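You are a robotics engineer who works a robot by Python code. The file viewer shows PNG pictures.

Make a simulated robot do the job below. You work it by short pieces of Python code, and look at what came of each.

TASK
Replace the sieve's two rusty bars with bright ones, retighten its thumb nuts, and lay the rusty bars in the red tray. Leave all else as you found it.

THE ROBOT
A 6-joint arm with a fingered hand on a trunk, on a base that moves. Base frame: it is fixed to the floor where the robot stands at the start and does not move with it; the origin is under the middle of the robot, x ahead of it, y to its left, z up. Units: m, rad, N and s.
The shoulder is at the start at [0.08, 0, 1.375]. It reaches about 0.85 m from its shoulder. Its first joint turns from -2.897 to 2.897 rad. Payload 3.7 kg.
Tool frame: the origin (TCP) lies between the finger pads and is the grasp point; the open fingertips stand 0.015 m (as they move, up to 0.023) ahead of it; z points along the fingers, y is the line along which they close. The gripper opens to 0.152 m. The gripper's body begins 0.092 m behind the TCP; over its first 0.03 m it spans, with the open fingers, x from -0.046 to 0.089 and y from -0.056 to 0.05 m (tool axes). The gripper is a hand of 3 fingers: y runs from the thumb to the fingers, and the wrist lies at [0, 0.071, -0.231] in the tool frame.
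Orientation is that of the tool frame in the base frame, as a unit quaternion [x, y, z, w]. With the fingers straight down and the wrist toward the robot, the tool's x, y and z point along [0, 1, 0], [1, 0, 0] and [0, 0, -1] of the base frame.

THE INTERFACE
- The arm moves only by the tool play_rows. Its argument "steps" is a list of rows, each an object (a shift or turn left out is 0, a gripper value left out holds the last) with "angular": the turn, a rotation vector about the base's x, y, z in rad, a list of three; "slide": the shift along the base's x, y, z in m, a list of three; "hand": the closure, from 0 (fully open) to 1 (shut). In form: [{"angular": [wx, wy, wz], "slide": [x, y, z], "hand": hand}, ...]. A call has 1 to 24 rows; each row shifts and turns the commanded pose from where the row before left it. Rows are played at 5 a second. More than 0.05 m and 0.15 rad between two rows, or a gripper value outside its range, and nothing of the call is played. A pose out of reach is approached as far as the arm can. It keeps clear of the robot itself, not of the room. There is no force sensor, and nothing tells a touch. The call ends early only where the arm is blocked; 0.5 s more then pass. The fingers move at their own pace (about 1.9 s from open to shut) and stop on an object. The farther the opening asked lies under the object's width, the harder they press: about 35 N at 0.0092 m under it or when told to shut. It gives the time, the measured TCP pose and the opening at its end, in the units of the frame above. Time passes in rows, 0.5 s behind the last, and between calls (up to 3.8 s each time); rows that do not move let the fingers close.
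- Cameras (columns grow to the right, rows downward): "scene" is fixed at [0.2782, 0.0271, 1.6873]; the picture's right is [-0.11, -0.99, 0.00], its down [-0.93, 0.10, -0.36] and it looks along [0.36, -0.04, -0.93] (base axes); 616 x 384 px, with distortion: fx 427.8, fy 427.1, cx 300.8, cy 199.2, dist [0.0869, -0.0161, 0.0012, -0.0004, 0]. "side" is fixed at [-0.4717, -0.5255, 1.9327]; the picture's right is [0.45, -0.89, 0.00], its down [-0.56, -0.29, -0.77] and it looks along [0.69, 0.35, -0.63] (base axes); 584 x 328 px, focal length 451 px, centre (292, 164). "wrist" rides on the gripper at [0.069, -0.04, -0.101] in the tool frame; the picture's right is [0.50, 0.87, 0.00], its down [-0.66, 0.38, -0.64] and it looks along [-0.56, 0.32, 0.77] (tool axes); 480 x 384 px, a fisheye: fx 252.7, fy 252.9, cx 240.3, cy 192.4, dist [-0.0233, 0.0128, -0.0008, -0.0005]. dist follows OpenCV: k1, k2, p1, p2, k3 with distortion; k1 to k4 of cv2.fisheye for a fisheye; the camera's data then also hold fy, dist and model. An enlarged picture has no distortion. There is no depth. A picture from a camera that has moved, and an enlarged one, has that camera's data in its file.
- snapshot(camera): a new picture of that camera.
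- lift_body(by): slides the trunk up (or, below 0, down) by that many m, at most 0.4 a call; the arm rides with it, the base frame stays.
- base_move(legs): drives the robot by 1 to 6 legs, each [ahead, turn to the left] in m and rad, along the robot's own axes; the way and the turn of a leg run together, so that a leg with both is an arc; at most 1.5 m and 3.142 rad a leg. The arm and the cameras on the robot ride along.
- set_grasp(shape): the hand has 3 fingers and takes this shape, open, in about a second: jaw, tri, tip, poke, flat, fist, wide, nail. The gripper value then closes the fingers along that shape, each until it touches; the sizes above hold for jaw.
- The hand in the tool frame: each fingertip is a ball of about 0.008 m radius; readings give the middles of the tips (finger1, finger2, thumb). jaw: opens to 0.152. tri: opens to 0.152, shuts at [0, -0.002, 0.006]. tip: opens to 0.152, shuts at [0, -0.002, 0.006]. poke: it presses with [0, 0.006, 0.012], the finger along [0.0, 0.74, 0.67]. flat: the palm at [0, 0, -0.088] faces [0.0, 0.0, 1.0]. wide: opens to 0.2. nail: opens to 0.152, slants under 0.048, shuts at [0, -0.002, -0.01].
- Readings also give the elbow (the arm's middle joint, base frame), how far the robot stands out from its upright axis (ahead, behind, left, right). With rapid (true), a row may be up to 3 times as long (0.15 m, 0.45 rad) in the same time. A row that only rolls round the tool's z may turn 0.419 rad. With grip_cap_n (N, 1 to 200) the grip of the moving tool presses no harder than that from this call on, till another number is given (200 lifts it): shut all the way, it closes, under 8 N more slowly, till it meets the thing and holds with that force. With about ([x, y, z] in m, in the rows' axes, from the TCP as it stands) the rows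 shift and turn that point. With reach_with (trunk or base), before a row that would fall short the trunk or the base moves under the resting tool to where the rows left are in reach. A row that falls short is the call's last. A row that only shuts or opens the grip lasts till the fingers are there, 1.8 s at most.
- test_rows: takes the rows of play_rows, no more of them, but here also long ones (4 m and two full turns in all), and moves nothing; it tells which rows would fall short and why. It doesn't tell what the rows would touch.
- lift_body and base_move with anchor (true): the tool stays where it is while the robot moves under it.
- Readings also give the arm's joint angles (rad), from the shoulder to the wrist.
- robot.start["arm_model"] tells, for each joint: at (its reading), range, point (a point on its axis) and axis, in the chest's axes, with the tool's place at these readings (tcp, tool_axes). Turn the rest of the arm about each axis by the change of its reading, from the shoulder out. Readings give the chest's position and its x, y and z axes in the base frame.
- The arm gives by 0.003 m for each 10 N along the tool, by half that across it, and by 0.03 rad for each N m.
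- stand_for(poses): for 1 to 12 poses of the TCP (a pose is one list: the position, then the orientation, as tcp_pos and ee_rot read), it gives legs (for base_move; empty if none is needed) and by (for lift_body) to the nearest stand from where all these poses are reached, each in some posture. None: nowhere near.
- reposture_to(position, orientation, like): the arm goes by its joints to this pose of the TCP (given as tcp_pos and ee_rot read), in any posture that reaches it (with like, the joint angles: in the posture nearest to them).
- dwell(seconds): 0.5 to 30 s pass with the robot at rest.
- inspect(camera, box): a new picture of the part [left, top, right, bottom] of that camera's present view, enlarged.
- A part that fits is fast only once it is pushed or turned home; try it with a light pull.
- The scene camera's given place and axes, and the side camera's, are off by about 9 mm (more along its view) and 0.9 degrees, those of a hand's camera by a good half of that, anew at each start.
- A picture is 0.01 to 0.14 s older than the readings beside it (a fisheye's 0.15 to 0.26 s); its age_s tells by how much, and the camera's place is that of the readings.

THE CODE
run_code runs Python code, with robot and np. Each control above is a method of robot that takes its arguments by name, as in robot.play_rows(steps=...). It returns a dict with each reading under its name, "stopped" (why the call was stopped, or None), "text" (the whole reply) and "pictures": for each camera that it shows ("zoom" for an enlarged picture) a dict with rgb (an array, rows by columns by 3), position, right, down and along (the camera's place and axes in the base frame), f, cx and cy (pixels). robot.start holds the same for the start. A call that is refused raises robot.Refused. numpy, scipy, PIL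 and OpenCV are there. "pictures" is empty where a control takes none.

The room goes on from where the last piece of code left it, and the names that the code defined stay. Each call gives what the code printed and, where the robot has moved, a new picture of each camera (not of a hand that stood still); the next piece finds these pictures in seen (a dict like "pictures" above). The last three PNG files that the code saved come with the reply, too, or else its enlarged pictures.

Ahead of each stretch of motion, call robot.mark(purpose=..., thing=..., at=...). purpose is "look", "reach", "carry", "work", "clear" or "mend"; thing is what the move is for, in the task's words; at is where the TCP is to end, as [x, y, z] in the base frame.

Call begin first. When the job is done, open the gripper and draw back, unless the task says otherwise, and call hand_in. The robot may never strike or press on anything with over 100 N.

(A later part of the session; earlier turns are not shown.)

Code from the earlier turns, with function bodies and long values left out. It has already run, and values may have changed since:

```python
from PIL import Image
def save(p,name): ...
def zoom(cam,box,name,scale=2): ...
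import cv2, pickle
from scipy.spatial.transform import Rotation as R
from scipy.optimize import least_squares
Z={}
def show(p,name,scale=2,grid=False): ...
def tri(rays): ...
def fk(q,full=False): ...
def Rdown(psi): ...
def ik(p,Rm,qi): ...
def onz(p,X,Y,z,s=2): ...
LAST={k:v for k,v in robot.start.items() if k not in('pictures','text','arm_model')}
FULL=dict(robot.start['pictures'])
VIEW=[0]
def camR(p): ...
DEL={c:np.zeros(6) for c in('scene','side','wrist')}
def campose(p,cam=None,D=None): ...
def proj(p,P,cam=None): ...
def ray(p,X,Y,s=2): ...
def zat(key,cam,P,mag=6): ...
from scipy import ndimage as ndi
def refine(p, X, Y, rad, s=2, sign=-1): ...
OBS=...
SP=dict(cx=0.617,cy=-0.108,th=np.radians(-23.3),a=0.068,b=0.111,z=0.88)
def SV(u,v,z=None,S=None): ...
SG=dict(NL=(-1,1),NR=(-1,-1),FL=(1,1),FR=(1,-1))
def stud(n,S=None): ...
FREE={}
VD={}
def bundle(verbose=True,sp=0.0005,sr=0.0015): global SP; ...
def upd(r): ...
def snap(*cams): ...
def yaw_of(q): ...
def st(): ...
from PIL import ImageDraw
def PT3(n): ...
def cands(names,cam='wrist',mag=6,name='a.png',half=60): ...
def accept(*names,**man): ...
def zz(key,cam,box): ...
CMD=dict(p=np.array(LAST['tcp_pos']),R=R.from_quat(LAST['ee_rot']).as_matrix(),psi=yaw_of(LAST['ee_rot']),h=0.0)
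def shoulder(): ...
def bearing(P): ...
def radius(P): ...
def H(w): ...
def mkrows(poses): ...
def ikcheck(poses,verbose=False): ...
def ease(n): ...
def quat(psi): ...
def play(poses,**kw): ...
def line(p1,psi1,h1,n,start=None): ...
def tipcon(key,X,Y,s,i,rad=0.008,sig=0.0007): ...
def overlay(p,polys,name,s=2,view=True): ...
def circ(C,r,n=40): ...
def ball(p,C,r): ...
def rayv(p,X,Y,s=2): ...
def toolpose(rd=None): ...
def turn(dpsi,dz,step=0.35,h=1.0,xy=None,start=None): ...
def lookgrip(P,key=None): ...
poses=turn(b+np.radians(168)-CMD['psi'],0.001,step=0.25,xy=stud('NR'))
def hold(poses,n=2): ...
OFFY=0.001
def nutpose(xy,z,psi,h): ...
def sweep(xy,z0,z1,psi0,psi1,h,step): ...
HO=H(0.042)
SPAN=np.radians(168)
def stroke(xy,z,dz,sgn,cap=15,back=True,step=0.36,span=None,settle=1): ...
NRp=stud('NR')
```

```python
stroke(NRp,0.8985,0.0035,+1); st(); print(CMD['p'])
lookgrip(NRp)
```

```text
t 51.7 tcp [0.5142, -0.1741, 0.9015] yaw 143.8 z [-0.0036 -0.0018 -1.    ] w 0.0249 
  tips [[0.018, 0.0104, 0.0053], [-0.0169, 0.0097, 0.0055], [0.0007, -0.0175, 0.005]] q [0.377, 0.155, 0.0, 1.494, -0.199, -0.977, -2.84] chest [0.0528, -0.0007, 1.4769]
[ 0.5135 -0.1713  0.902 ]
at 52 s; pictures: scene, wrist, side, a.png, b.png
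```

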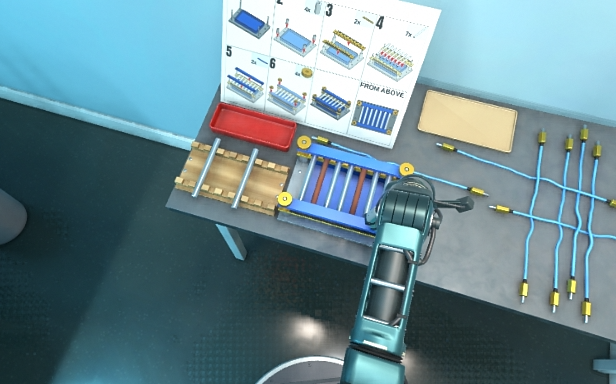

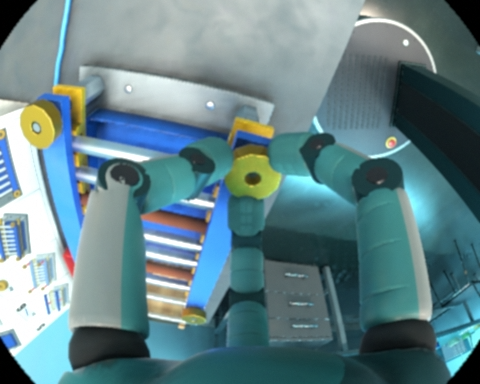

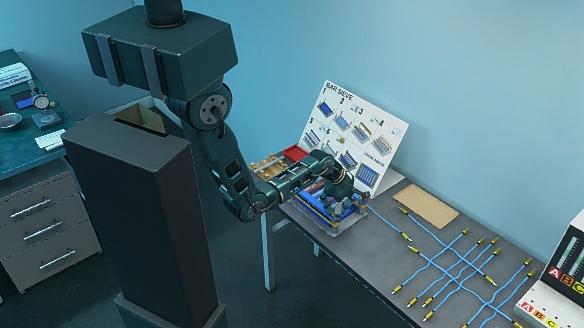

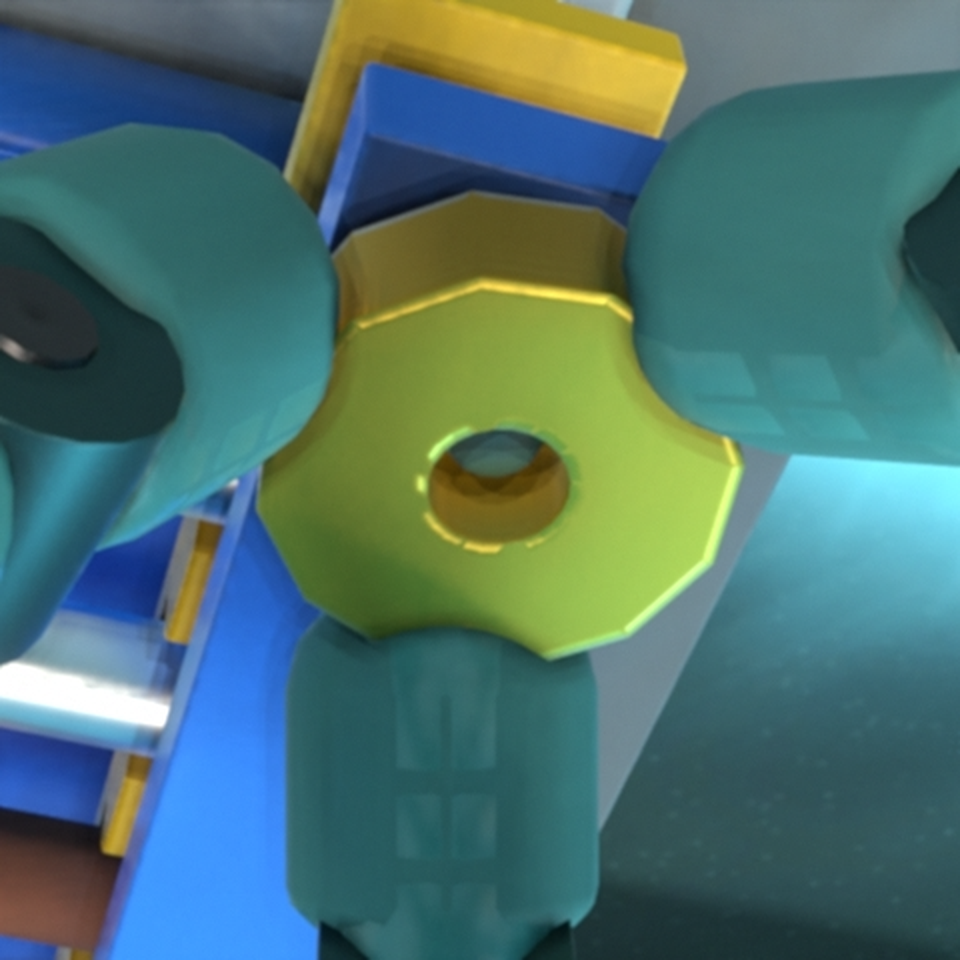

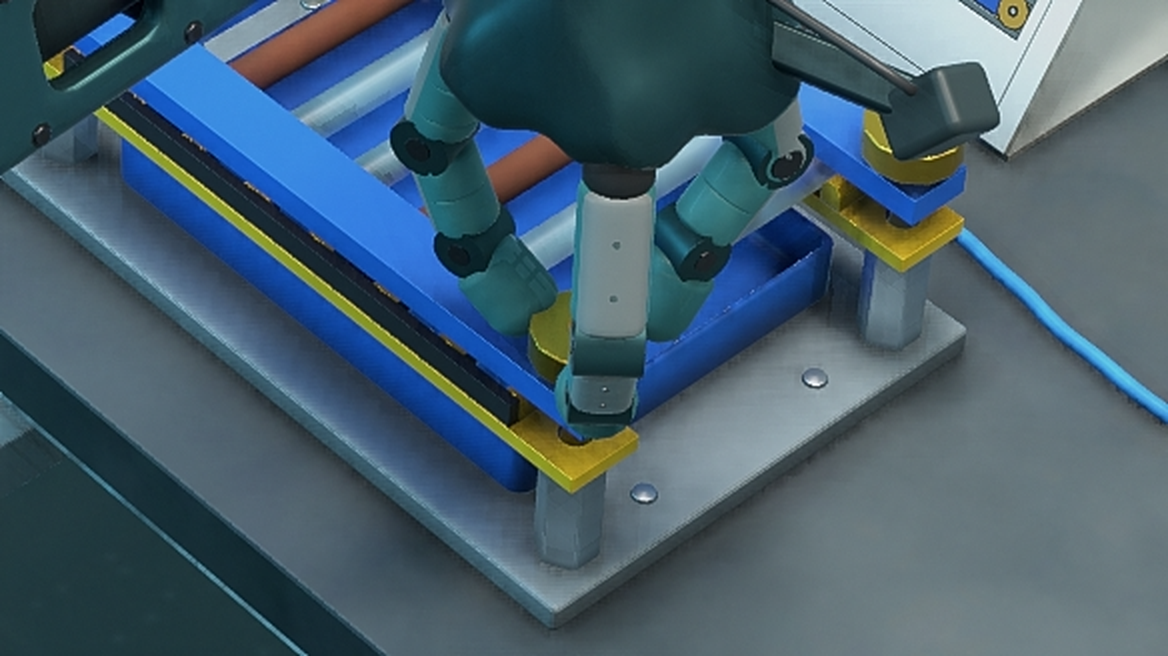

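```python
def fitcirc(p,C,rad,search=0.004,signed=False,arc=None):
    """find a level circle of known size near its predicted place; returns pixel centre (scale 1) and score"""
    a=ndi.gaussian_filter(np.asarray(p['rgb']).astype(np.float32),(1.0,1.0,0))
    t=np.linspace(0,2*np.pi,48,endpoint=False) if arc is None else np.linspace(arc[0],arc[1],40)
    e=np.column_stack([np.cos(t),np.sin(t),0*t])
    c=proj(p,C)[0]; E=proj(p,C+rad*e); E2=proj(p,C+(rad+1e-4)*e); T=proj(p,C+rad*np.column_stack([np.cos(t+.01),np.sin(t+.01),0*t]))-E
    N=np.column_stack([T[:,1],-T[:,0]]);N/=np.linalg.norm(N,axis=1)[:,None];N*=np.sign(((E2-E)*N).sum(1))[:,None]
    o,Rc=campose(p);k=p['f']/((C-o)@Rc[:,2])
    def score(offs):
        P=E[None]+offs[:,None]-0.5
        def smp(Q): return cv2.remap(a,Q[...,0].astype(np.float32),Q[...,1].astype(np.float32),cv2.INTER_LINEAR,borderMode=cv2.BORDER_REPLICATE)
        d=smp(P-1.2*N)-smp(P+1.2*N)
        v=np.clip(d[...,2],-30,40) if signed else np.minimum(np.linalg.norm(d,axis=2),50)
        return v.mean(1)
    g=np.arange(-search*k,search*k,1.0);offs=np.array(np.meshgrid(g,g)).reshape(2,-1).T
    sc=np.concatenate([score(offs[i:i+8000]) for i in range(0,len(offs),8000)]);o0=offs[np.argmax(sc)]
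    g=np.arange(-2,2.01,0.125);offs=o0+np.array(np.meshgrid(g,g)).reshape(2,-1).T;sc=score(offs)
    w=np.maximum(sc-0.93*sc.max(),0);o1=(offs*w[:,None]).sum(0)/max(w.sum(),1e-9)
    return c+o1,float(sc.max()),E+o1,k
def feats(names,cam='wrist',name='c.png',minsc=14,search=0.004,verbose=True):
    out={};ims=[]
    for n in names:
        P=PT3(n);F=FULL[cam];u,v=proj(F,P,cam)[0];Hh,W=F['rgb'].shape[:2];o,Rc=campose(F,cam)
        d=(P-o)/np.linalg.norm(P-o)
        if not(12<u<W-12 and 12<v<Hh-12) or d@Rc[:,2]<0.45: continue
        key=f'{cam}{VIEW[0]}{n}';p=zat(key,cam,P,6 if cam!='wrist' else 5)
        c,sc,E,k=fitcirc(p,P,0.0029 if n in SG else 0.0037,search,signed=n in SG)
        h=int(k*0.012);x0=int(c[0])-h;y0=int(c[1])-h;m=200/(2*h)
        im=Image.fromarray(np.asarray(p['rgb']).astype(np.uint8)).crop((x0,y0,x0+2*h,y0+2*h)).resize((200,200),Image.LANCZOS);dr=ImageDraw.Draw(im)
        for q in E[::2]: dr.point(tuple((q-(x0,y0))*m),fill='red')
        dr.text((3,3),f'{n} {sc:.0f}',fill='white' if sc>minsc else 'red');ims.append(np.asarray(im))
        if sc>minsc: out[n]=(key,c,sc)
    if ims and name:
        while len(ims)%6: ims.append(np.zeros((200,200,3),np.uint8))
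        Image.fromarray(np.vstack([np.hstack(ims[i:i+6]) for i in range(0,len(ims),6)])).save(name)
    return out
def pnp(ft,sp=0.0012,sr=0.003,verbose=True):
    """correction of the wrist camera's pose for the present view; returns tool pose"""
    def f(x):
        res=[]
        for n,(key,c,sc) in ft.items():
            p=Z[key];Rn=camR(p);d=DEL['wrist']+x;o=p['position']+Rn@d[:3];Rc=Rn@cv2.Rodrigues(d[3:])[0];y=(PT3(n)-o)@Rc
            s=p['f']*(0.00012/np.linalg.norm(y)+0.0003)/(y[2]/np.linalg.norm(y))
            res+=[(p['cx']+p['f']*y[0]/y[2]-c[0])/s,(p['cy']+p['f']*y[1]/y[2]-c[1])/s]
        return np.r_[res,x[:3]/sp,x[3:]/sr]
    s=least_squares(f,np.zeros(6),x_scale=0.001,loss='soft_l1',f_scale=1.5);x=s.x;VD[('wrist',VIEW[0])]=x
    F=FULL['wrist'];o0,R0=campose(F,'wrist');o1,R1=campose(F,'wrist',{'wrist':DEL['wrist']+x})
    t,Rt=toolpose();t1=o1+R1@R0.T@(t-o0);Rt1=R1@R0.T@Rt
    if verbose: print('pnp tcp',t1,'read',t,'cmd',CMD['p'],'z',Rt1[:,2],'yaw',round(np.degrees(np.arctan2(Rt1[1,1],Rt1[0,1])),2),'res',{n:round(float(np.abs(s.fun[2*i:2*i+2]).max()),1) for i,n in enumerate(ft)})
    return t1,Rt1
def keep(ft,*names):
    for n in names or ft:
        key,c,sc=ft[n];OBS.append((key,n,2*c[0],2*c[1],2*Z[key]['f']/253*0.2 if Z[key]['cam']=='wrist' else 1.0))
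ft=feats(['NL','FR','scrFR','scrNR']); t1,Rt1=pnp(ft)
print('stud in tool',(stud('NR')-t1)@Rt1)
```

```text
pnp tcp [ 0.513  -0.1738  0.9022] read [ 0.5142 -0.1741  0.9015] cmd [ 0.5135 -0.1713  0.902 ] z [-0.0049 -0.0005 -1.    ] yaw 143.85 res {'NL': 0.3, 'FR': 0.2, 'scrFR': 1.6, 'scrNR': 0.9}
stud in tool [-0.0024  0.0021  0.0085]
at 52 s; pictures: c.png
```

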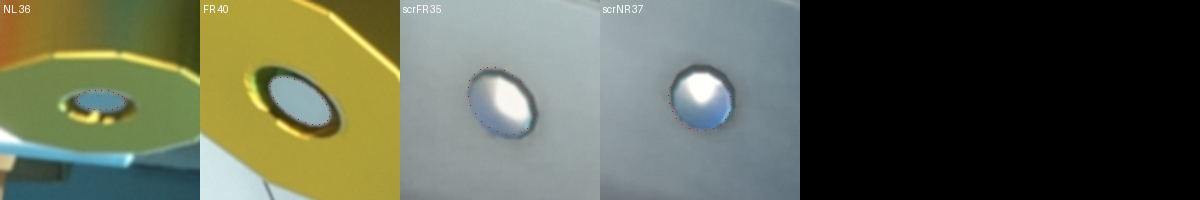

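```python
p=Z[f'wg{VIEW[0]}']; S0=stud('NR')
overlay(p,[(circ(S0,0.0029),'red'),(circ(S0+[0,0,0.0047],0.0147),'red'),(circ(S0+[0,0,0.0047],0.0043),'red'),([t1+Rt1[:,2]*z for z in(0,0.002,0.01)],'lime')],'a.png',2)
o,d=rayv(p,499,485);o=(o-t1)@Rt1;d=d@Rt1
for z in(0.001,0.002,0.004): print(z,o+d*(z-o[2])/d[2])
print({k:v for k,v in p.items() if k not in('rgb','read')}); print(FULL['wrist']['position'], LAST['tcp_pos'], Z[ft['FR'][0]]['position'])
```

```text
0.001 [-0.0009  0.0011  0.001 ]
0.002 [-0.0015  0.0015  0.002 ]
0.004 [-0.0027  0.0024  0.004 ]
{'position': array([ 0.5088, -0.2516,  1.0008]), 'right': array([-0.9943,  0.1063,  0.0058]), 'down': array([0.0852, 0.7626, 0.6411]), 'along': array([ 0.0637,  0.638 , -0.7674]), 'f': 1062.4, 'cx': 196.1, 'cy': 299.5, 'age_s': 0.224, 'cam': 'wrist', 'view': 14}
[ 0.5088 -0.2516  1.0008] [0.5142, -0.1741, 0.9015] [ 0.5088 -0.2516  1.0008]
at 52 s; pictures: a.png
```

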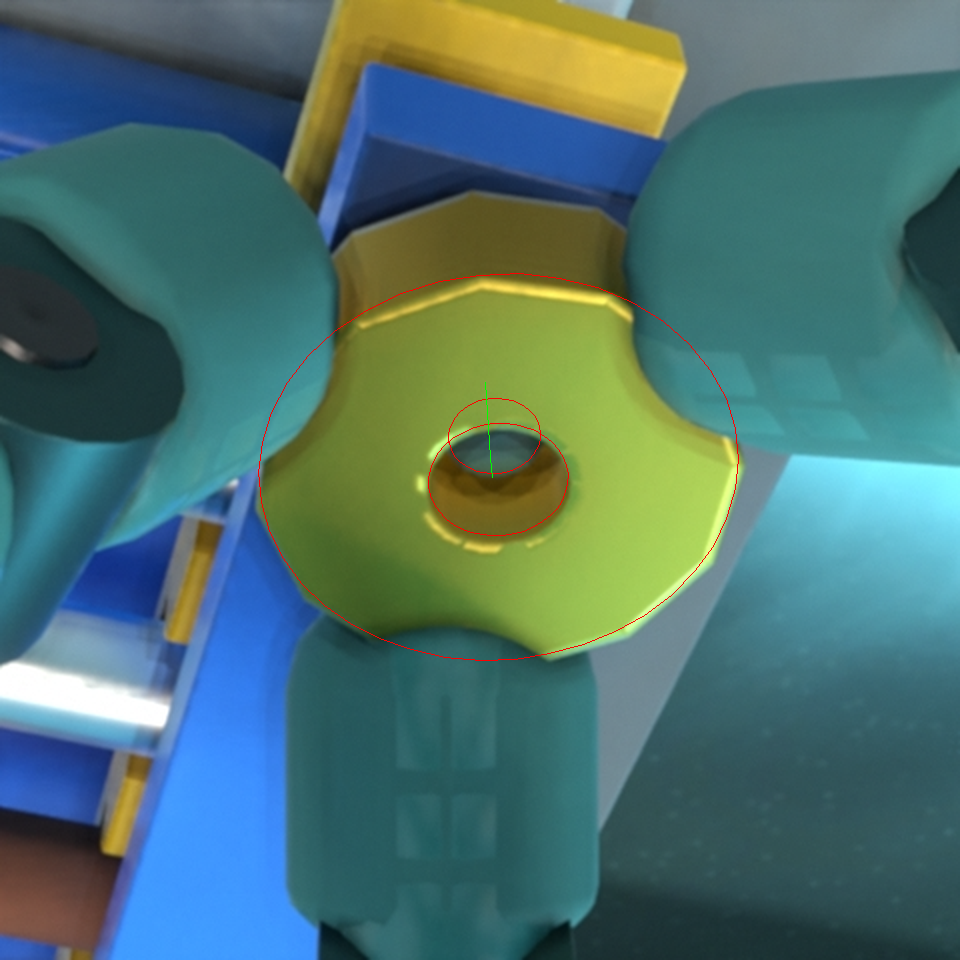

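```python
done=set()
for k,p in Z.items():
    if p['cam']=='wrist' and p['view'] not in done:
        done.add(p['view']);t,Rt=toolpose(p['read'])
        rd=p['read'];P,Rm=fk(np.array(rd['joint angles']));A=np.array(rd['chest axes']).T;P=np.array(rd['chest position'])+A@P;Rm=A@Rm
        print(p['view'],(p['position']-t)@Rt,p['along']@Rt,p['right']@Rt,'| fk',(p['position']-P)@Rm)
```

```text
0 [ 0.0684 -0.0379 -0.1022] [-0.558   0.3203  0.7655] [ 0.4975  0.8674 -0.0003] | fk [ 0.0691 -0.038  -0.1029]
2 [ 0.0702 -0.0394 -0.0999] [-0.5583  0.323   0.7641] [ 0.4989  0.8666 -0.0019] | fk [ 0.0707 -0.039  -0.1011]
3 [ 0.0691 -0.0406 -0.1014] [-0.5581  0.3226  0.7647] [ 0.4994  0.8664 -0.0011] | fk [ 0.0697 -0.0419 -0.1008]
4 [ 0.0685 -0.0406 -0.1001] [-0.5582  0.3226  0.7645] [0.5016 0.8651 0.0012] | fk [ 0.0669 -0.0409 -0.0992]
5 [ 0.0684 -0.0411 -0.101 ] [-0.558   0.3209  0.7653] [0.4996 0.8663 0.0011] | fk [ 0.0678 -0.0406 -0.0991]
6 [ 0.0722 -0.042  -0.1008] [-0.5573  0.3225  0.7651] [0.502  0.865  0.0011] | fk [ 0.071  -0.0414 -0.0999]
7 [ 0.0721 -0.042  -0.101 ] [-0.5564  0.3226  0.7657] [0.502  0.865  0.0003] | fk [ 0.0711 -0.0415 -0.1001]
8 [ 0.0678 -0.0402 -0.1006] [-0.5566  0.3207  0.7662] [0.5009 0.8656 0.0017] | fk [ 0.0666 -0.0409 -0.1003]
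10 [ 0.0686 -0.0408 -0.1011] [-0.5579  0.3224  0.7648] [0.5032 0.8642 0.0028] | fk [ 0.0684 -0.0426 -0.1001]
12 [ 0.067  -0.04   -0.1003] [-0.5583  0.3211  0.7649] [0.4994 0.8664 0.0008] | fk [ 0.0687 -0.0406 -0.1009]
14 [ 0.0661 -0.0412 -0.0991] [-0.5555  0.3236  0.766 ] [ 0.5008  0.8656 -0.0024] | fk [ 0.0676 -0.0415 -0.1009]
at 52 s; pictures: none, as the robot has not moved
```

```python
CAMT=np.array([0.069,-0.0402,-0.1008])
RTC=R.from_matrix(np.column_stack([[0.5,0.866,0],np.cross([-0.5578,0.322,0.765],[0.5,0.866,0]),[-0.5578,0.322,0.765]])).as_matrix()
def toolfromcam(p,x=None):
    Rn=camR(p);o=np.array(p['position'])
    if x is not None:
        o0,R0=campose(p,'wrist');o1,R1=campose(p,'wrist',{'wrist':DEL['wrist']+x});Q=R1@R0.T
        o=o1+Q@(o-o0);Rn=Q@Rn
    Rt=Rn@RTC.T;return o-Rt@CAMT,Rt
_pnp=pnp
def pnp(ft,sp=0.001,sr=0.003,verbose=True):
    _pnp(ft,sp,sr,False);x=VD[('wrist',VIEW[0])];t1,Rt1=toolfromcam(FULL['wrist'],x)
    if verbose: print('pnp tcp',t1,'cam-only',toolfromcam(FULL['wrist'])[0],'cmd',CMD['p'],'z',Rt1[:,2],'yaw',round(np.degrees(np.arctan2(Rt1[1,1],Rt1[0,1])),2),list(ft))
    return t1,Rt1
def nutz(n,t1,Rt1,zguess,name='a.png'):
    """height of the gripped nut's top above the stud's top, from the rim of its hole"""
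    S0=stud(n);p=zz(f'wg{VIEW[0]}','wrist',[195,135,305,223])
    old=DEL['wrist'];DEL['wrist']=old+VD[('wrist',VIEW[0])]
    c,sc,E,k=fitcirc(p,S0+[0,0,zguess],0.0043,0.003);o,d=ray(p,c[0],c[1],1);DEL['wrist']=old
    s=((S0-o)[:2]@d[:2])/(d[:2]@d[:2]);X=o+d*s
    im=Image.fromarray(np.asarray(p['rgb']).astype(np.uint8)).resize((720,720),Image.LANCZOS);dr=ImageDraw.Draw(im)
    for q in E: dr.ellipse([q[0]*1.5-1,q[1]*1.5-1,q[0]*1.5+1,q[1]*1.5+1],fill='red')
    im.save(name)
    print('nut top - stud top mm',(X-S0)*1000,'score',round(sc),'nut in tool',(X-t1)@Rt1*1000);return X
t1,Rt1=pnp(ft);nutz('NR',t1,Rt1,0.005)
OFFY=0.002
stroke(NRp,0.8995,0.0035,+1,settle=2); st(); snap('wrist')
ft=feats(['NL','FR','scrFR','scrNR']); t1,Rt1=pnp(ft); nutz('NR',t1,Rt1,0.0065)
```

```text
pnp tcp [ 0.5152 -0.1722  0.9004] cam-only [ 0.5163 -0.1725  0.8997] cmd [ 0.5135 -0.1713  0.902 ] z [-0.0078 -0.0017 -1.    ] yaw 143.91 ['NL', 'FR', 'scrFR', 'scrNR']
nut top - stud top mm [ 0.0503 -0.0004  5.5031] score 44 nut in tool [0.2018 2.8837 1.2352]
t 62.6 tcp [0.5152, -0.1723, 0.9015] yaw 143.9 z [ 0.0036  0.0018 -1.    ] w 0.0243 
  tips [[0.02, 0.0104, 0.0062], [-0.0168, 0.0102, 0.0052], [-0.0002, -0.0147, 0.0046]] q [0.382, 0.155, 0.0, 1.503, -0.187, -0.979, -2.845] chest [0.0517, -0.0004, 1.4782]
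pnp tcp [ 0.5154 -0.1719  0.9026] cam-only [ 0.516  -0.1721  0.9019] cmd [ 0.5143 -0.1719  0.903 ] z [ 0.0015  0.001  -1.    ] yaw 143.89 ['NL', 'FR', 'scrFR', 'scrNR']
nut top - stud top mm [-1.2164  0.0002  9.3276] score 47 nut in tool [ 1.3509  3.959  -0.4391]
at 63 s; pictures: scene, wrist, side, c.png, a.png
```

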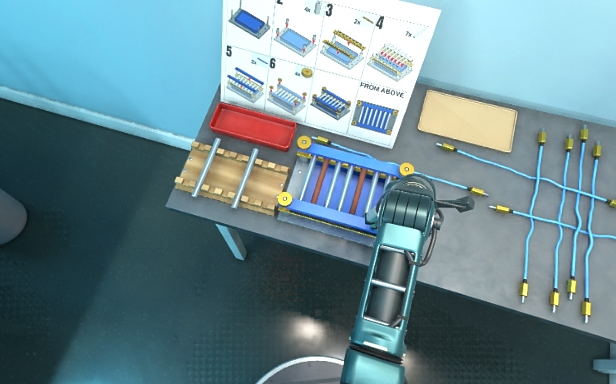

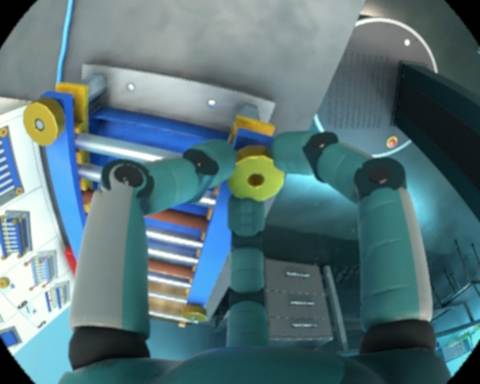

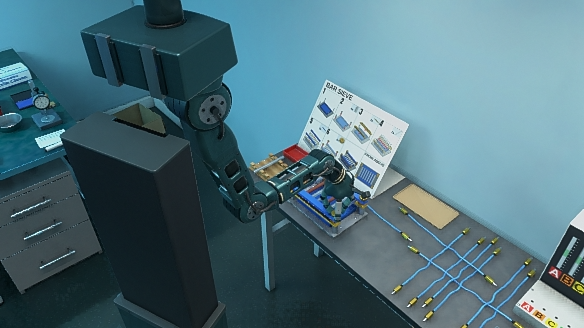

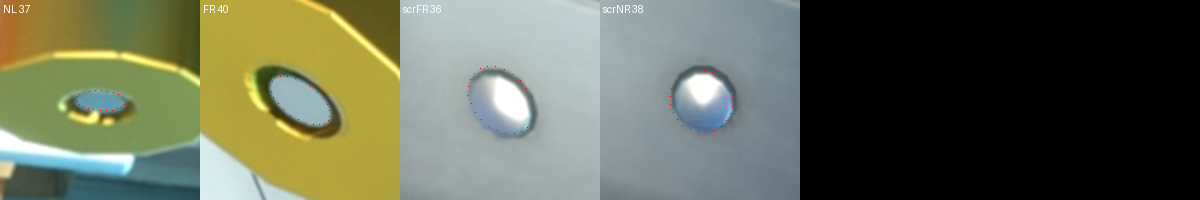

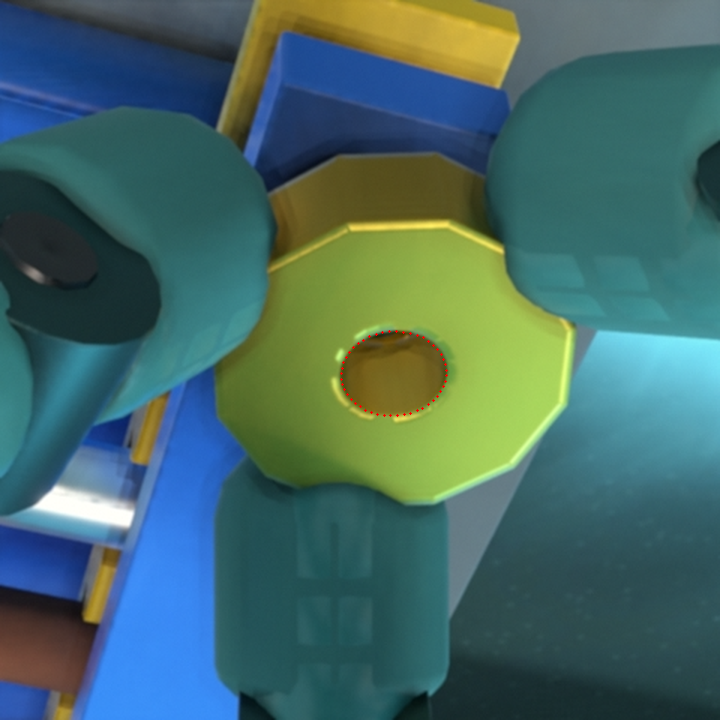

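```python
keep(ft); s=bundle(sp=0.0008,sr=0.003,verbose=False); print(SP)
def UV(P):
    c,s=np.cos(SP['th']),np.sin(SP['th']);d=np.array(P)[:2]-(SP['cx'],SP['cy']);return np.array([c*d[0]+s*d[1],-s*d[0]+c*d[1],P[2]])
for n in FREE: print(n,UV(FREE[n]))
# table-level points seen by both fixed cameras
for nm,a,b in(('plate corner NR',('s1',880,747),('d1',643,610)),('sheet BR',('s1',895,142),('d1',905,338)),('beige',('s4',1003,390),('d3',880,556))):
    X,e=tri([ray(Z[a[0]],*a[1:]),ray(Z[b[0]],*b[1:])]);print(nm,UV(X),np.round(e,4))
ZT=0.8015
for n,xy in dict(edge1=(235,563),edge2=(1040,768),plug1=(950,497),cable=(770,441),plug2=(950,528),plug3=(1025,745),cab3=(1042,620),red1=(238,338),red2=(435,385)).items(): print(n,UV(onz(Z['s4'],*xy,ZT)))
p=zz('sP','scene',[370,140,560,330])
PARK=dict(NR=(-0.088,-0.175),NL=(-0.088,-0.235),FR=(-0.088,-0.295),FL=(-0.088,-0.355))
def rect(u,v,du,dv,z): return [SV(u+a*du,v+b*dv,z) for a,b in((1,1),(1,-1),(-1,-1),(-1,1),(1,1))]
overlay(Z['s4'],[(circ(SV(*uv,ZT),0.015),'red') for uv in PARK.values()]+[(rect(u,-0.265,0.01,0.12,ZT),'red') for u in(-0.03,0.03)],'a.png',2)
```

```text
{'cx': np.float64(0.6152356439483448), 'cy': np.float64(-0.09640281481155495), 'th': np.float64(-0.39407833840076967), 'a': np.float64(0.06601275128763943), 'b': np.float64(0.10803260989518172), 'z': np.float64(0.8934055972760445)}
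scrFL [0.0347 0.1081 0.812 ]
scrFR [ 0.0351 -0.1081  0.8114]
rack1 [-0.0053  0.1381  0.8082]
rack2 [-0.0355  0.1384  0.8083]
rack3 [-0.0356  0.354   0.8086]
rack4 [-0.0057  0.3538  0.8087]
tcorner [-0.1248  0.3647  0.8004]
sheetTR [ 0.3033 -0.078   1.0659]
sn1 [0.1969 0.0211 0.8818]
sn3 [ 0.1717 -0.0575  0.8411]
sn4 [ 0.1961 -0.0577  0.883 ]
scrNR [-0.035  -0.1081  0.8124]
scrNL [-0.0342  0.1055  0.8099]
plate corner NR [-0.0843 -0.1234  0.8062] [0.0007 0.0007]
sheet BR [ 0.1531 -0.0768  0.806 ] [0.0002 0.0002]
beige [ 0.2166 -0.3292  0.8074] [0.0008 0.0008]
edge1 [-0.1267  0.2601  0.8015]
edge2 [-0.1017 -0.4002  0.8015]
plug1 [ 0.1055 -0.3012  0.8015]
cable [ 0.1126 -0.1442  0.8015]
plug2 [ 0.0773 -0.3052  0.8015]
plug3 [-0.0872 -0.3869  0.8015]
cab3 [ 0.0189 -0.3883  0.8015]
red1 [0.0739 0.3351 0.8015]
red2 [0.0802 0.1507 0.8015]
at 63 s; pictures: a.png
```

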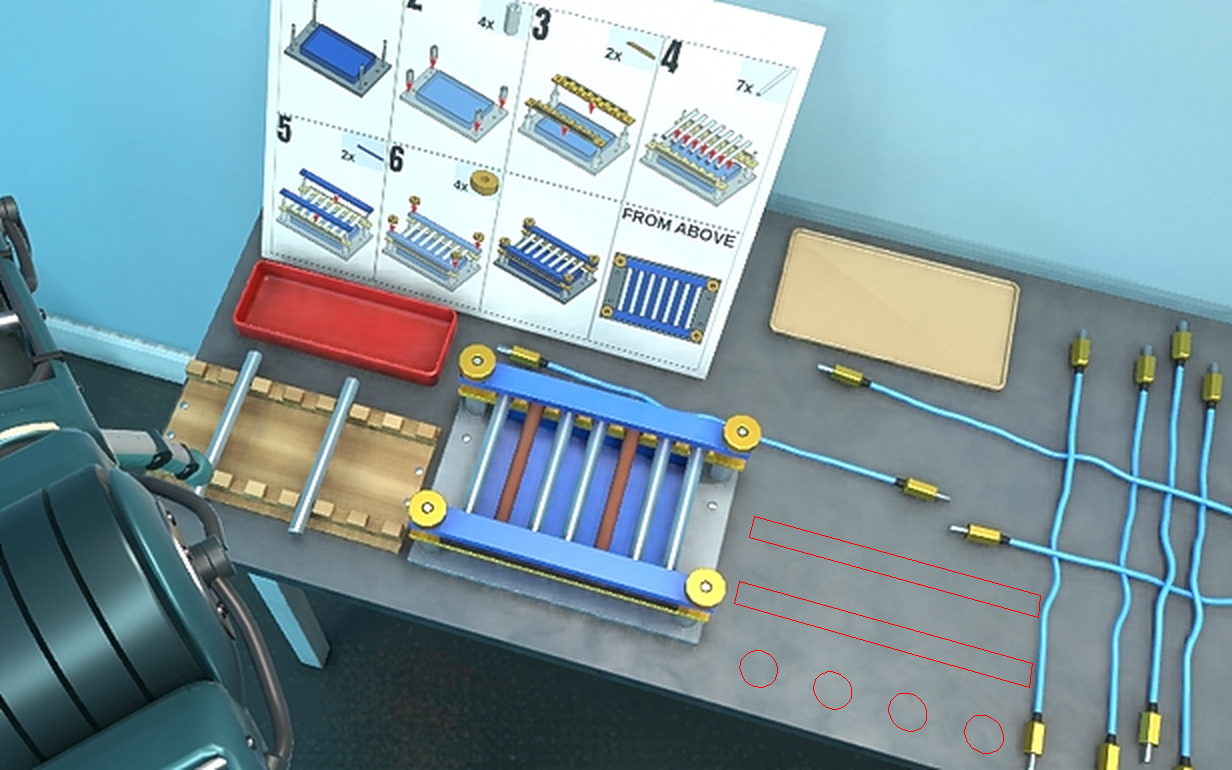

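```python
snap('scene','side')
a=zat('sC','scene',FREE['tcorner']);b=zat('dC','side',FREE['tcorner'])
overlay(a,[([FREE['tcorner'],FREE['tcorner']+[0,0,0.005]],'red')],'a.png',2);overlay(b,[([FREE['tcorner'],FREE['tcorner']+[0,0,0.005]],'red')],'b.png',2)
print(proj(a,FREE['tcorner'])*2,proj(b,FREE['tcorner'])*2)
```

```text
[[609.1163 386.3968]] [[582.0455 326.2477]]
at 63 s; pictures: a.png, b.png
```

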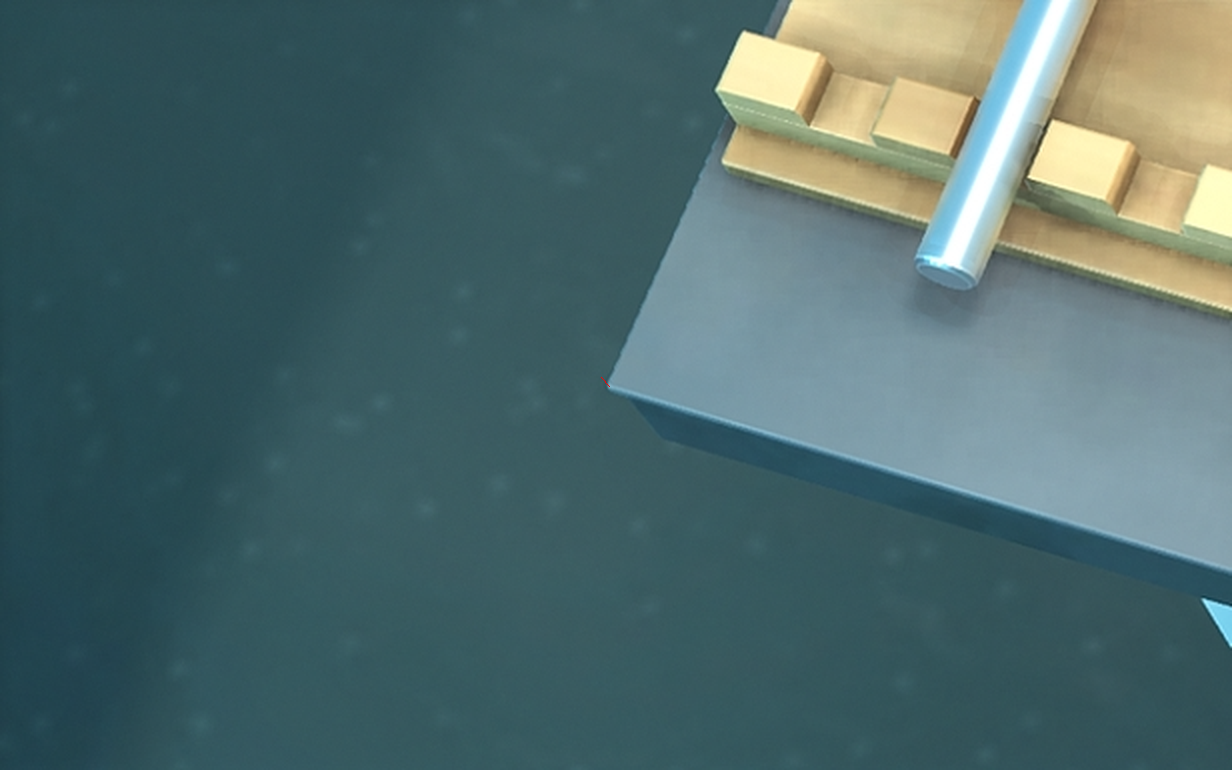

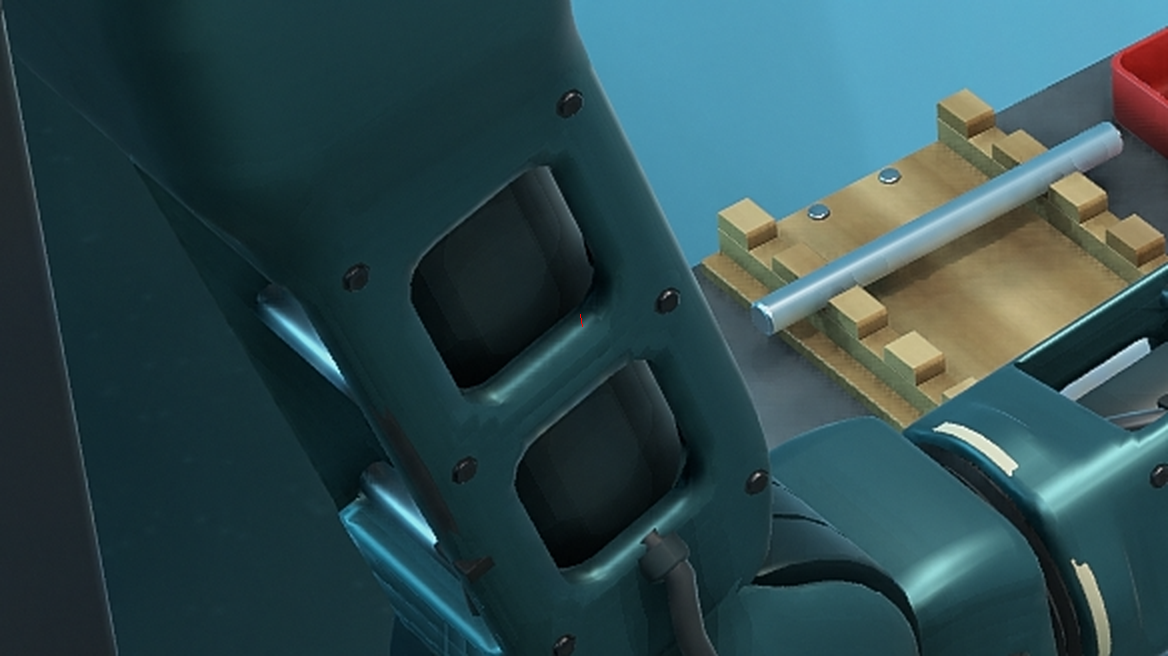

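```python
ZT=0.802
PARK=dict(NR=(-0.078,-0.20),NL=(-0.078,-0.26),FR=(-0.078,-0.32),FL=(0.068,-0.205))
def path(wps,start=None,win=1.6,wmax=0.14):
    """wps: (p,psi,hand,speed m/row); corners are rounded"""
    p0,psi0,h0=start or (CMD['p'],CMD['psi'],CMD['h'])
    K=[np.r_[p0,psi0,h0]];T=[0.]
    for P,psi,h,v in wps:
        k=np.r_[P,psi,h];d=max(np.linalg.norm(k[:3]-K[-1][:3])/v,abs(k[3]-K[-1][3])/wmax,0.3);K.append(k);T.append(T[-1]+d)
    K=np.array(K);T=np.array(T);n=int(np.ceil(T[-1]+win));T=T*(n-win)/T[-1]
    out=[]
    for i in range(1,n+1):
        ts=np.linspace(i-win,i,17);k=np.array([np.interp(ts,T,K[:,j]).mean() for j in range(5)])
        out.append((k[:3],k[3],float(np.clip(k[4],0,1))))
    return out
def up(P,dz): return np.array(P,float)+[0,0,dz]
def atz(P,z): return np.array([P[0],P[1],z])
def check(poses):
    bad=ikcheck(poses); assert bad==0,'ik'
def parknut(n,psi,off=(0.001,0.003),zrel=0.0138):
    Pk=SV(*PARK[n],ZT+zrel)-Rdown(psi)[:,:2]@np.array(off)
    p0=CMD['p'].copy();ps0=CMD['psi']
    robot.mark(purpose='carry',thing='thumb nut (set aside on the table)',at=[float(x) for x in Pk])
    wps=[(atz(p0,0.925),ps0,1,0.01),(atz(Pk,0.925),psi,1,0.04),(up(Pk,0.015),psi,1,0.035),(Pk,psi,1,0.007)]
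    poses=hold(path(wps),1);check(poses);play(poses);return Pk
Pk=parknut('NR',np.radians(98)); st(); print(CMD['p']); snap('wrist','side'); print(toolfromcam(FULL['wrist'])[0])
p=zz('wp','wrist',[175,120,325,240]); show(p,'a.png',2)
p=zat('dp','side',Pk);show(p,'b.png',2)
```

```text
t 66.3 tcp [0.4684, -0.2541, 0.8165] yaw 97.9 z [-0.0001  0.002  -1.    ] w 0.0242 
  tips [[0.0198, 0.0116, 0.0041], [-0.0177, 0.0095, 0.0051], [-0.0002, -0.0147, 0.0046]] q [0.51, 0.314, 0.0, 0.932, -0.702, -0.913, -1.873] chest [0.0509, 0.0001, 1.4782]
[ 0.4678 -0.254   0.8158]
[ 0.4687 -0.2529  0.8167]
at 66 s; pictures: scene, wrist, side, a.png, b.png
```

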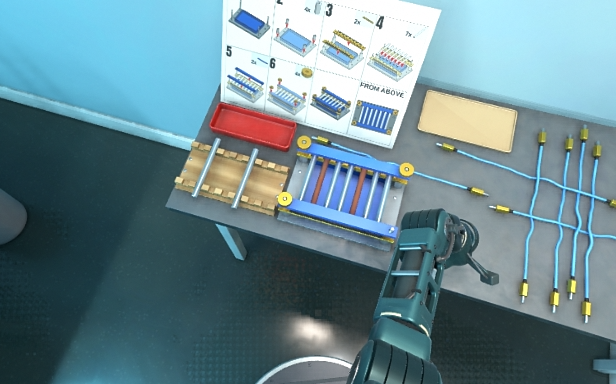

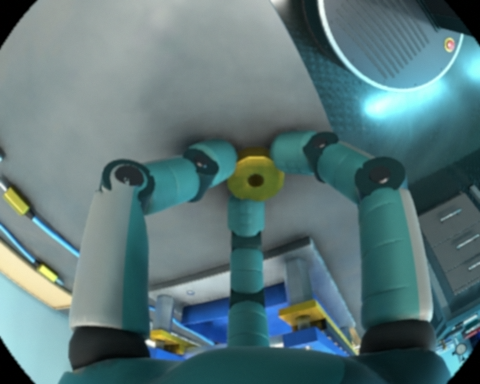

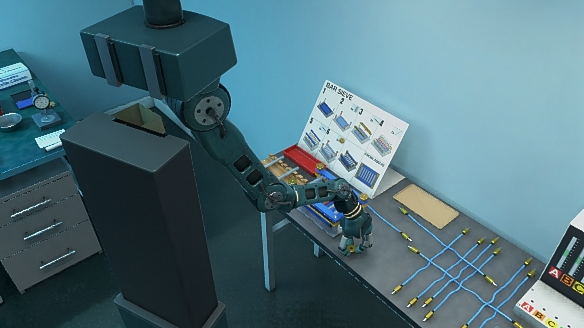

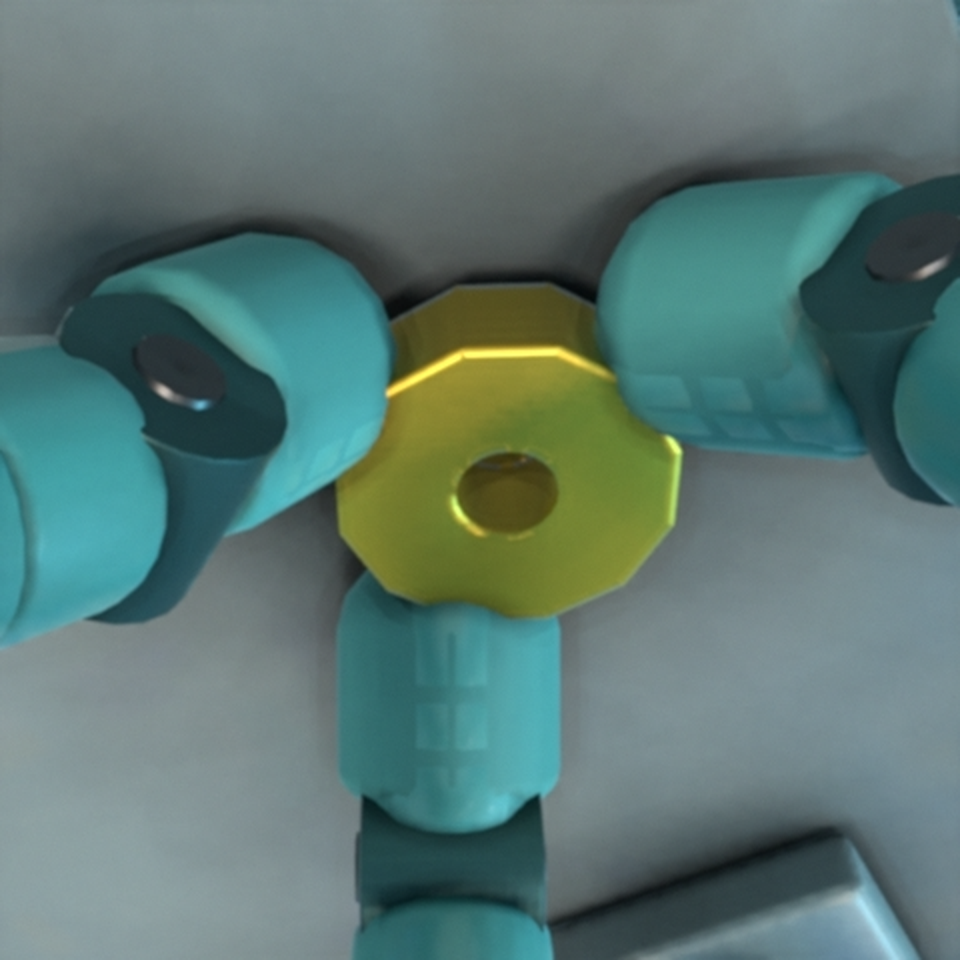

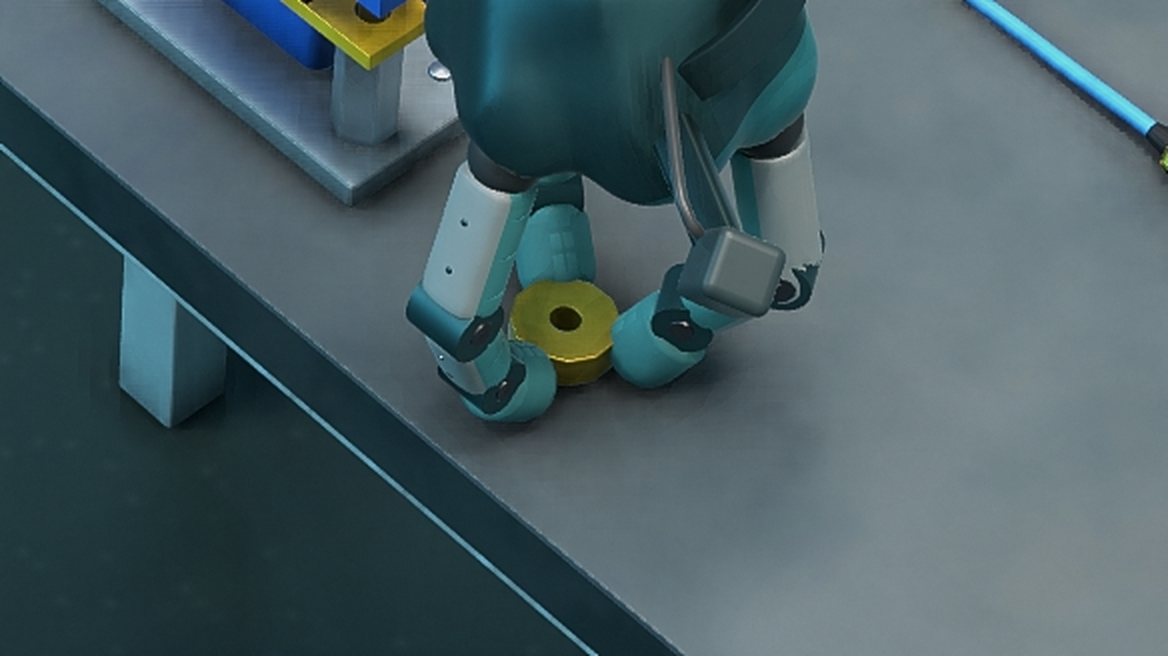

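```python
X,e=tri([ray(Z['wp'],507,492),ray(Z['dp'],565,318)]);print(X,e)
P=up(CMD['p'],-0.002)
play(hold([(P,CMD['psi'],1.0)],1)); st(); snap('wrist'); print(toolfromcam(FULL['wrist'])[0],CMD['p'])
p=zz('wp2','wrist',[175,120,325,240]); show(p,'a.png',2)
```

```text
[ 0.4676 -0.2485  0.8166] [np.float64(0.0004783542420179494), np.float64(0.000478354242017655)]
t 67.2 tcp [0.4692, -0.2527, 0.8141] yaw 97.9 z [-0.0001  0.002  -1.    ] w 0.0243 
  tips [[0.0198, 0.0116, 0.0041], [-0.0168, 0.0101, 0.0052], [-0.0006, -0.0136, 0.005]] q [0.508, 0.321, 0.0, 0.916, -0.707, -0.908, -1.866] chest [0.0497, 0.0007, 1.4773]
[ 0.469  -0.2522  0.8152] [ 0.4678 -0.254   0.8138]
at 67 s; pictures: scene, wrist, side, a.png
```

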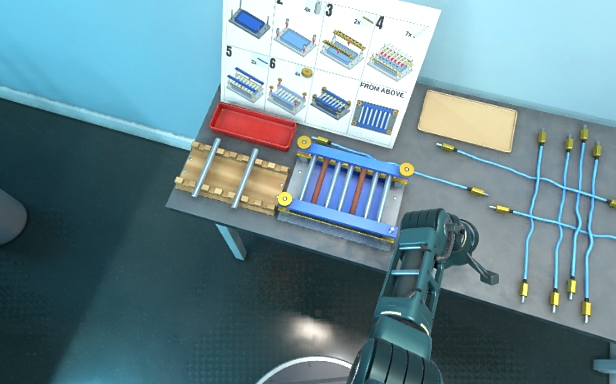

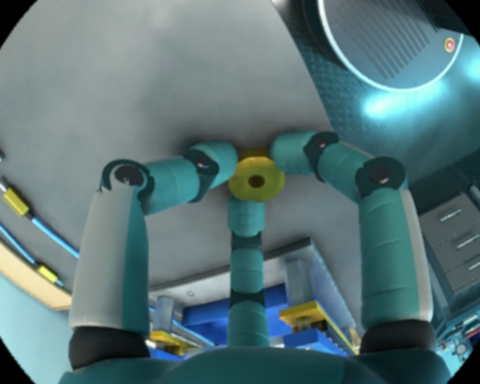

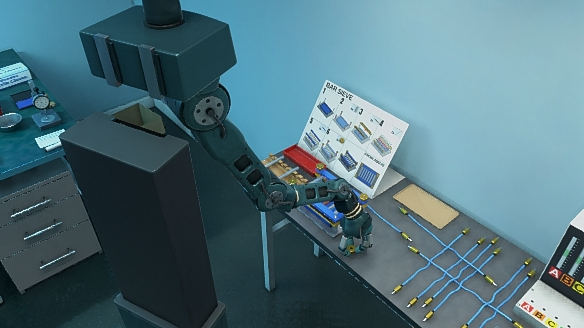

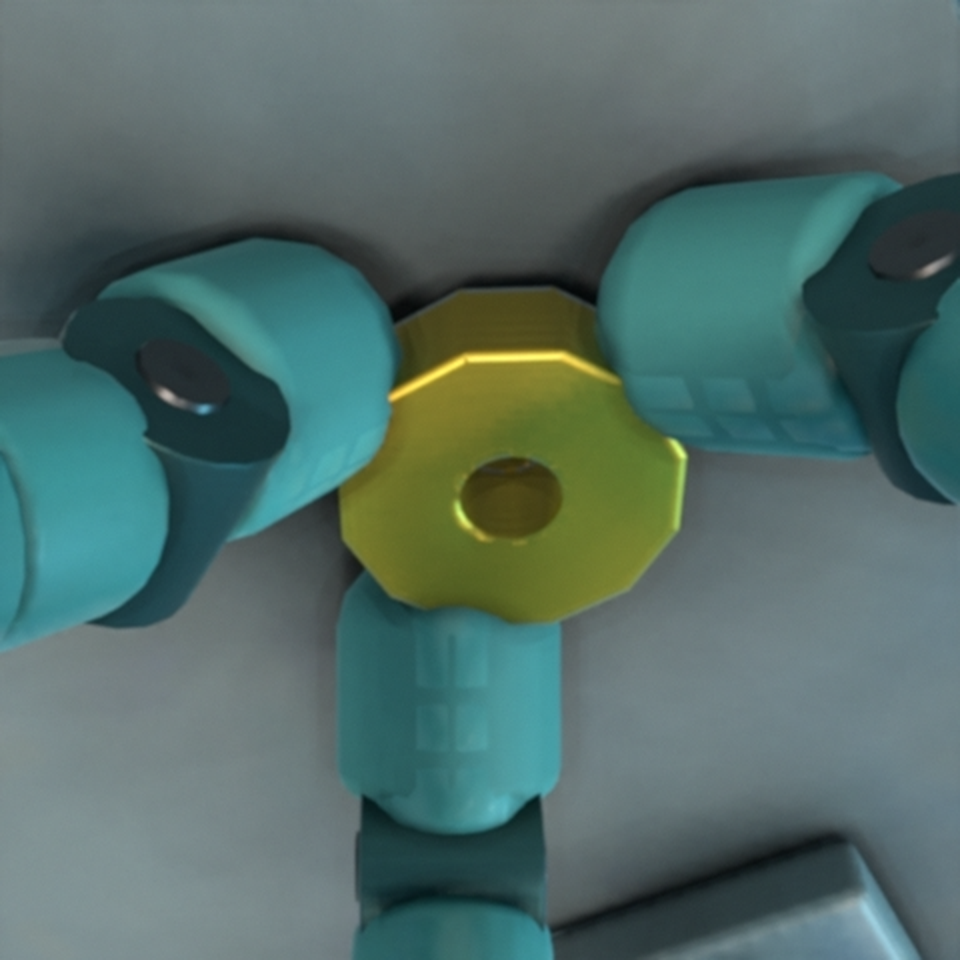

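```python
def rwin(z,j4=0.55):
    c=np.array(LAST['chest position']);lo,hi=0.3,0.6
    for _ in range(14):
        m=(lo+hi)/2;q,e=ik(np.array([0.08+m,0,z-c[2]]),Rdown(0),np.array([0,0.7,0,0.7,0,-1.9,0]))
        if e>2e-4 or q[3]<j4: hi=m
        else: lo=m
    return lo
def polar(r,b,z): s=shoulder();return np.array([s[0]+r*np.cos(b),s[1]+r*np.sin(b),z])
def arcwps(P0,psi0,P1,psi1,h,z,v=0.03,n=12):
    """level arc round the shoulder that passes the wrist's tight spot with the arm stretched"""
    r0,b0,r1,b1=radius(P0),bearing(P0),radius(P1),bearing(P1);rw=rwin(z);W=[]
    for t in np.linspace(0,1,n+1)[1:]:
        b=b0+(b1-b0)*t;psi=psi0+(psi1-psi0)*t;r=r0+(r1-r0)*t;rel=abs(psi-b)
        w=np.clip((np.radians(100)-rel)/np.radians(60),0,1);w=w*w*(3-2*w)
        if t<1: r=r+(rw-r)*w
        W.append((polar(r,b,z),psi,h,v))
    return W
print(rwin(0.9),rwin(0.925),radius(stud('NR')))
robot.mark(purpose='clear',thing='thumb nut',at=[float(x) for x in atz(CMD['p'],0.90)])
P=up(CMD['p'],0.0015);ps=CMD['psi']
NLp=stud('NL');adv=NLp[0]-np.sqrt(0.4185**2-(NLp[1]-shoulder()[1])**2)-shoulder()[0];print('advance',adv)
E=atz(NLp,0.925)-[adv,0,0];psE=bearing(E)-SPAN
pre=[(P,ps,1.0),(P,ps,HO)]
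up1=atz(P,0.925)
poses=path([(up(P,0.03),ps,HO,0.02),(up1,ps-0.6,HO,0.04)]+arcwps(up1,ps-0.6,E,psE,H(0.048),0.925),start=(P,ps,HO),wmax=0.3)
print(len(poses));check(poses)
play(pre)
robot.mark(purpose='reach',thing='near left thumb nut',at=[float(x) for x in atz(NLp,0.8975)])
try:
    play(poses)
except robot.Refused as e: print('refused',e)
st()
```

```text
0.41852416992187497 0.43531494140624993 0.41968930565763857
advance 0.04850864106822947
19
7 [ 0.5191 -0.1927  0.925 ] 5 [ 0.3851  0.6962  0.      0.6886 -0.3254 -2.0074 -0.511 ] 0.0 BAD
8 [ 0.5289 -0.1724  0.925 ] -12 [ 0.3789  0.7518  0.      0.5764 -0.1226 -2.0169 -0.186 ] 0.0 BAD
9 [ 0.5373 -0.1515  0.925 ] -28 [ 0.3746  0.7571  0.      0.5657  0.0858 -2.0167  0.1295] 0.0 BAD
10 [ 0.5444 -0.1302  0.925 ] -45 [ 0.3689  0.709   0.      0.6633  0.2907 -2.0113  0.4522] 0.0 BAD
Traceback (most recent call last):
  File "code39", line 27, in <module>
    print(len(poses));check(poses)
                      ~~~~~^^^^^^^
  File "code37", line 19, in check
    bad=ikcheck(poses); assert bad==0,'ik'
                               ^^^^^^
AssertionError: ik
at 67 s; pictures: none, as the robot has not moved
```

```python
_rwin=rwin
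def rwin(z,j4=None): return _rwin(z,j4 or float(np.interp(z,[0.9,0.925],[0.55,0.42])))
ZH=0.922
E=atz(NLp,ZH)-[adv,0,0];up1=atz(P,ZH)
poses=path([(up(P,0.03),ps,HO,0.02),(up1,ps-0.6,HO,0.04)]+arcwps(up1,ps-0.6,E,psE,H(0.048),ZH),start=(P,ps,HO),wmax=0.3)
print(len(poses));check(poses)
robot.mark(purpose='clear',thing='thumb nut',at=[float(x) for x in atz(CMD['p'],0.90)])
play(pre)
robot.mark(purpose='reach',thing='near left thumb nut',at=[float(x) for x in atz(NLp,0.8975)])
try:
    play(poses)
except robot.Refused as e: print('refused',e)
st()
```

```text
19
refused row 3 steps farther than a row can; nothing moved
t 68.9 tcp [0.4691, -0.2528, 0.8143] yaw 97.9 z [-0.0021  0.0019 -1.    ] w 0.0465 
  tips [[0.0293, 0.0166, 0.0059], [-0.0278, 0.0164, 0.0052], [-0.0004, -0.0291, 0.0061]] q [0.51, 0.319, 0.0, 0.92, -0.705, -0.909, -1.869] chest [0.05, 0.0003, 1.4773]
at 69 s; pictures: scene, wrist, side
```

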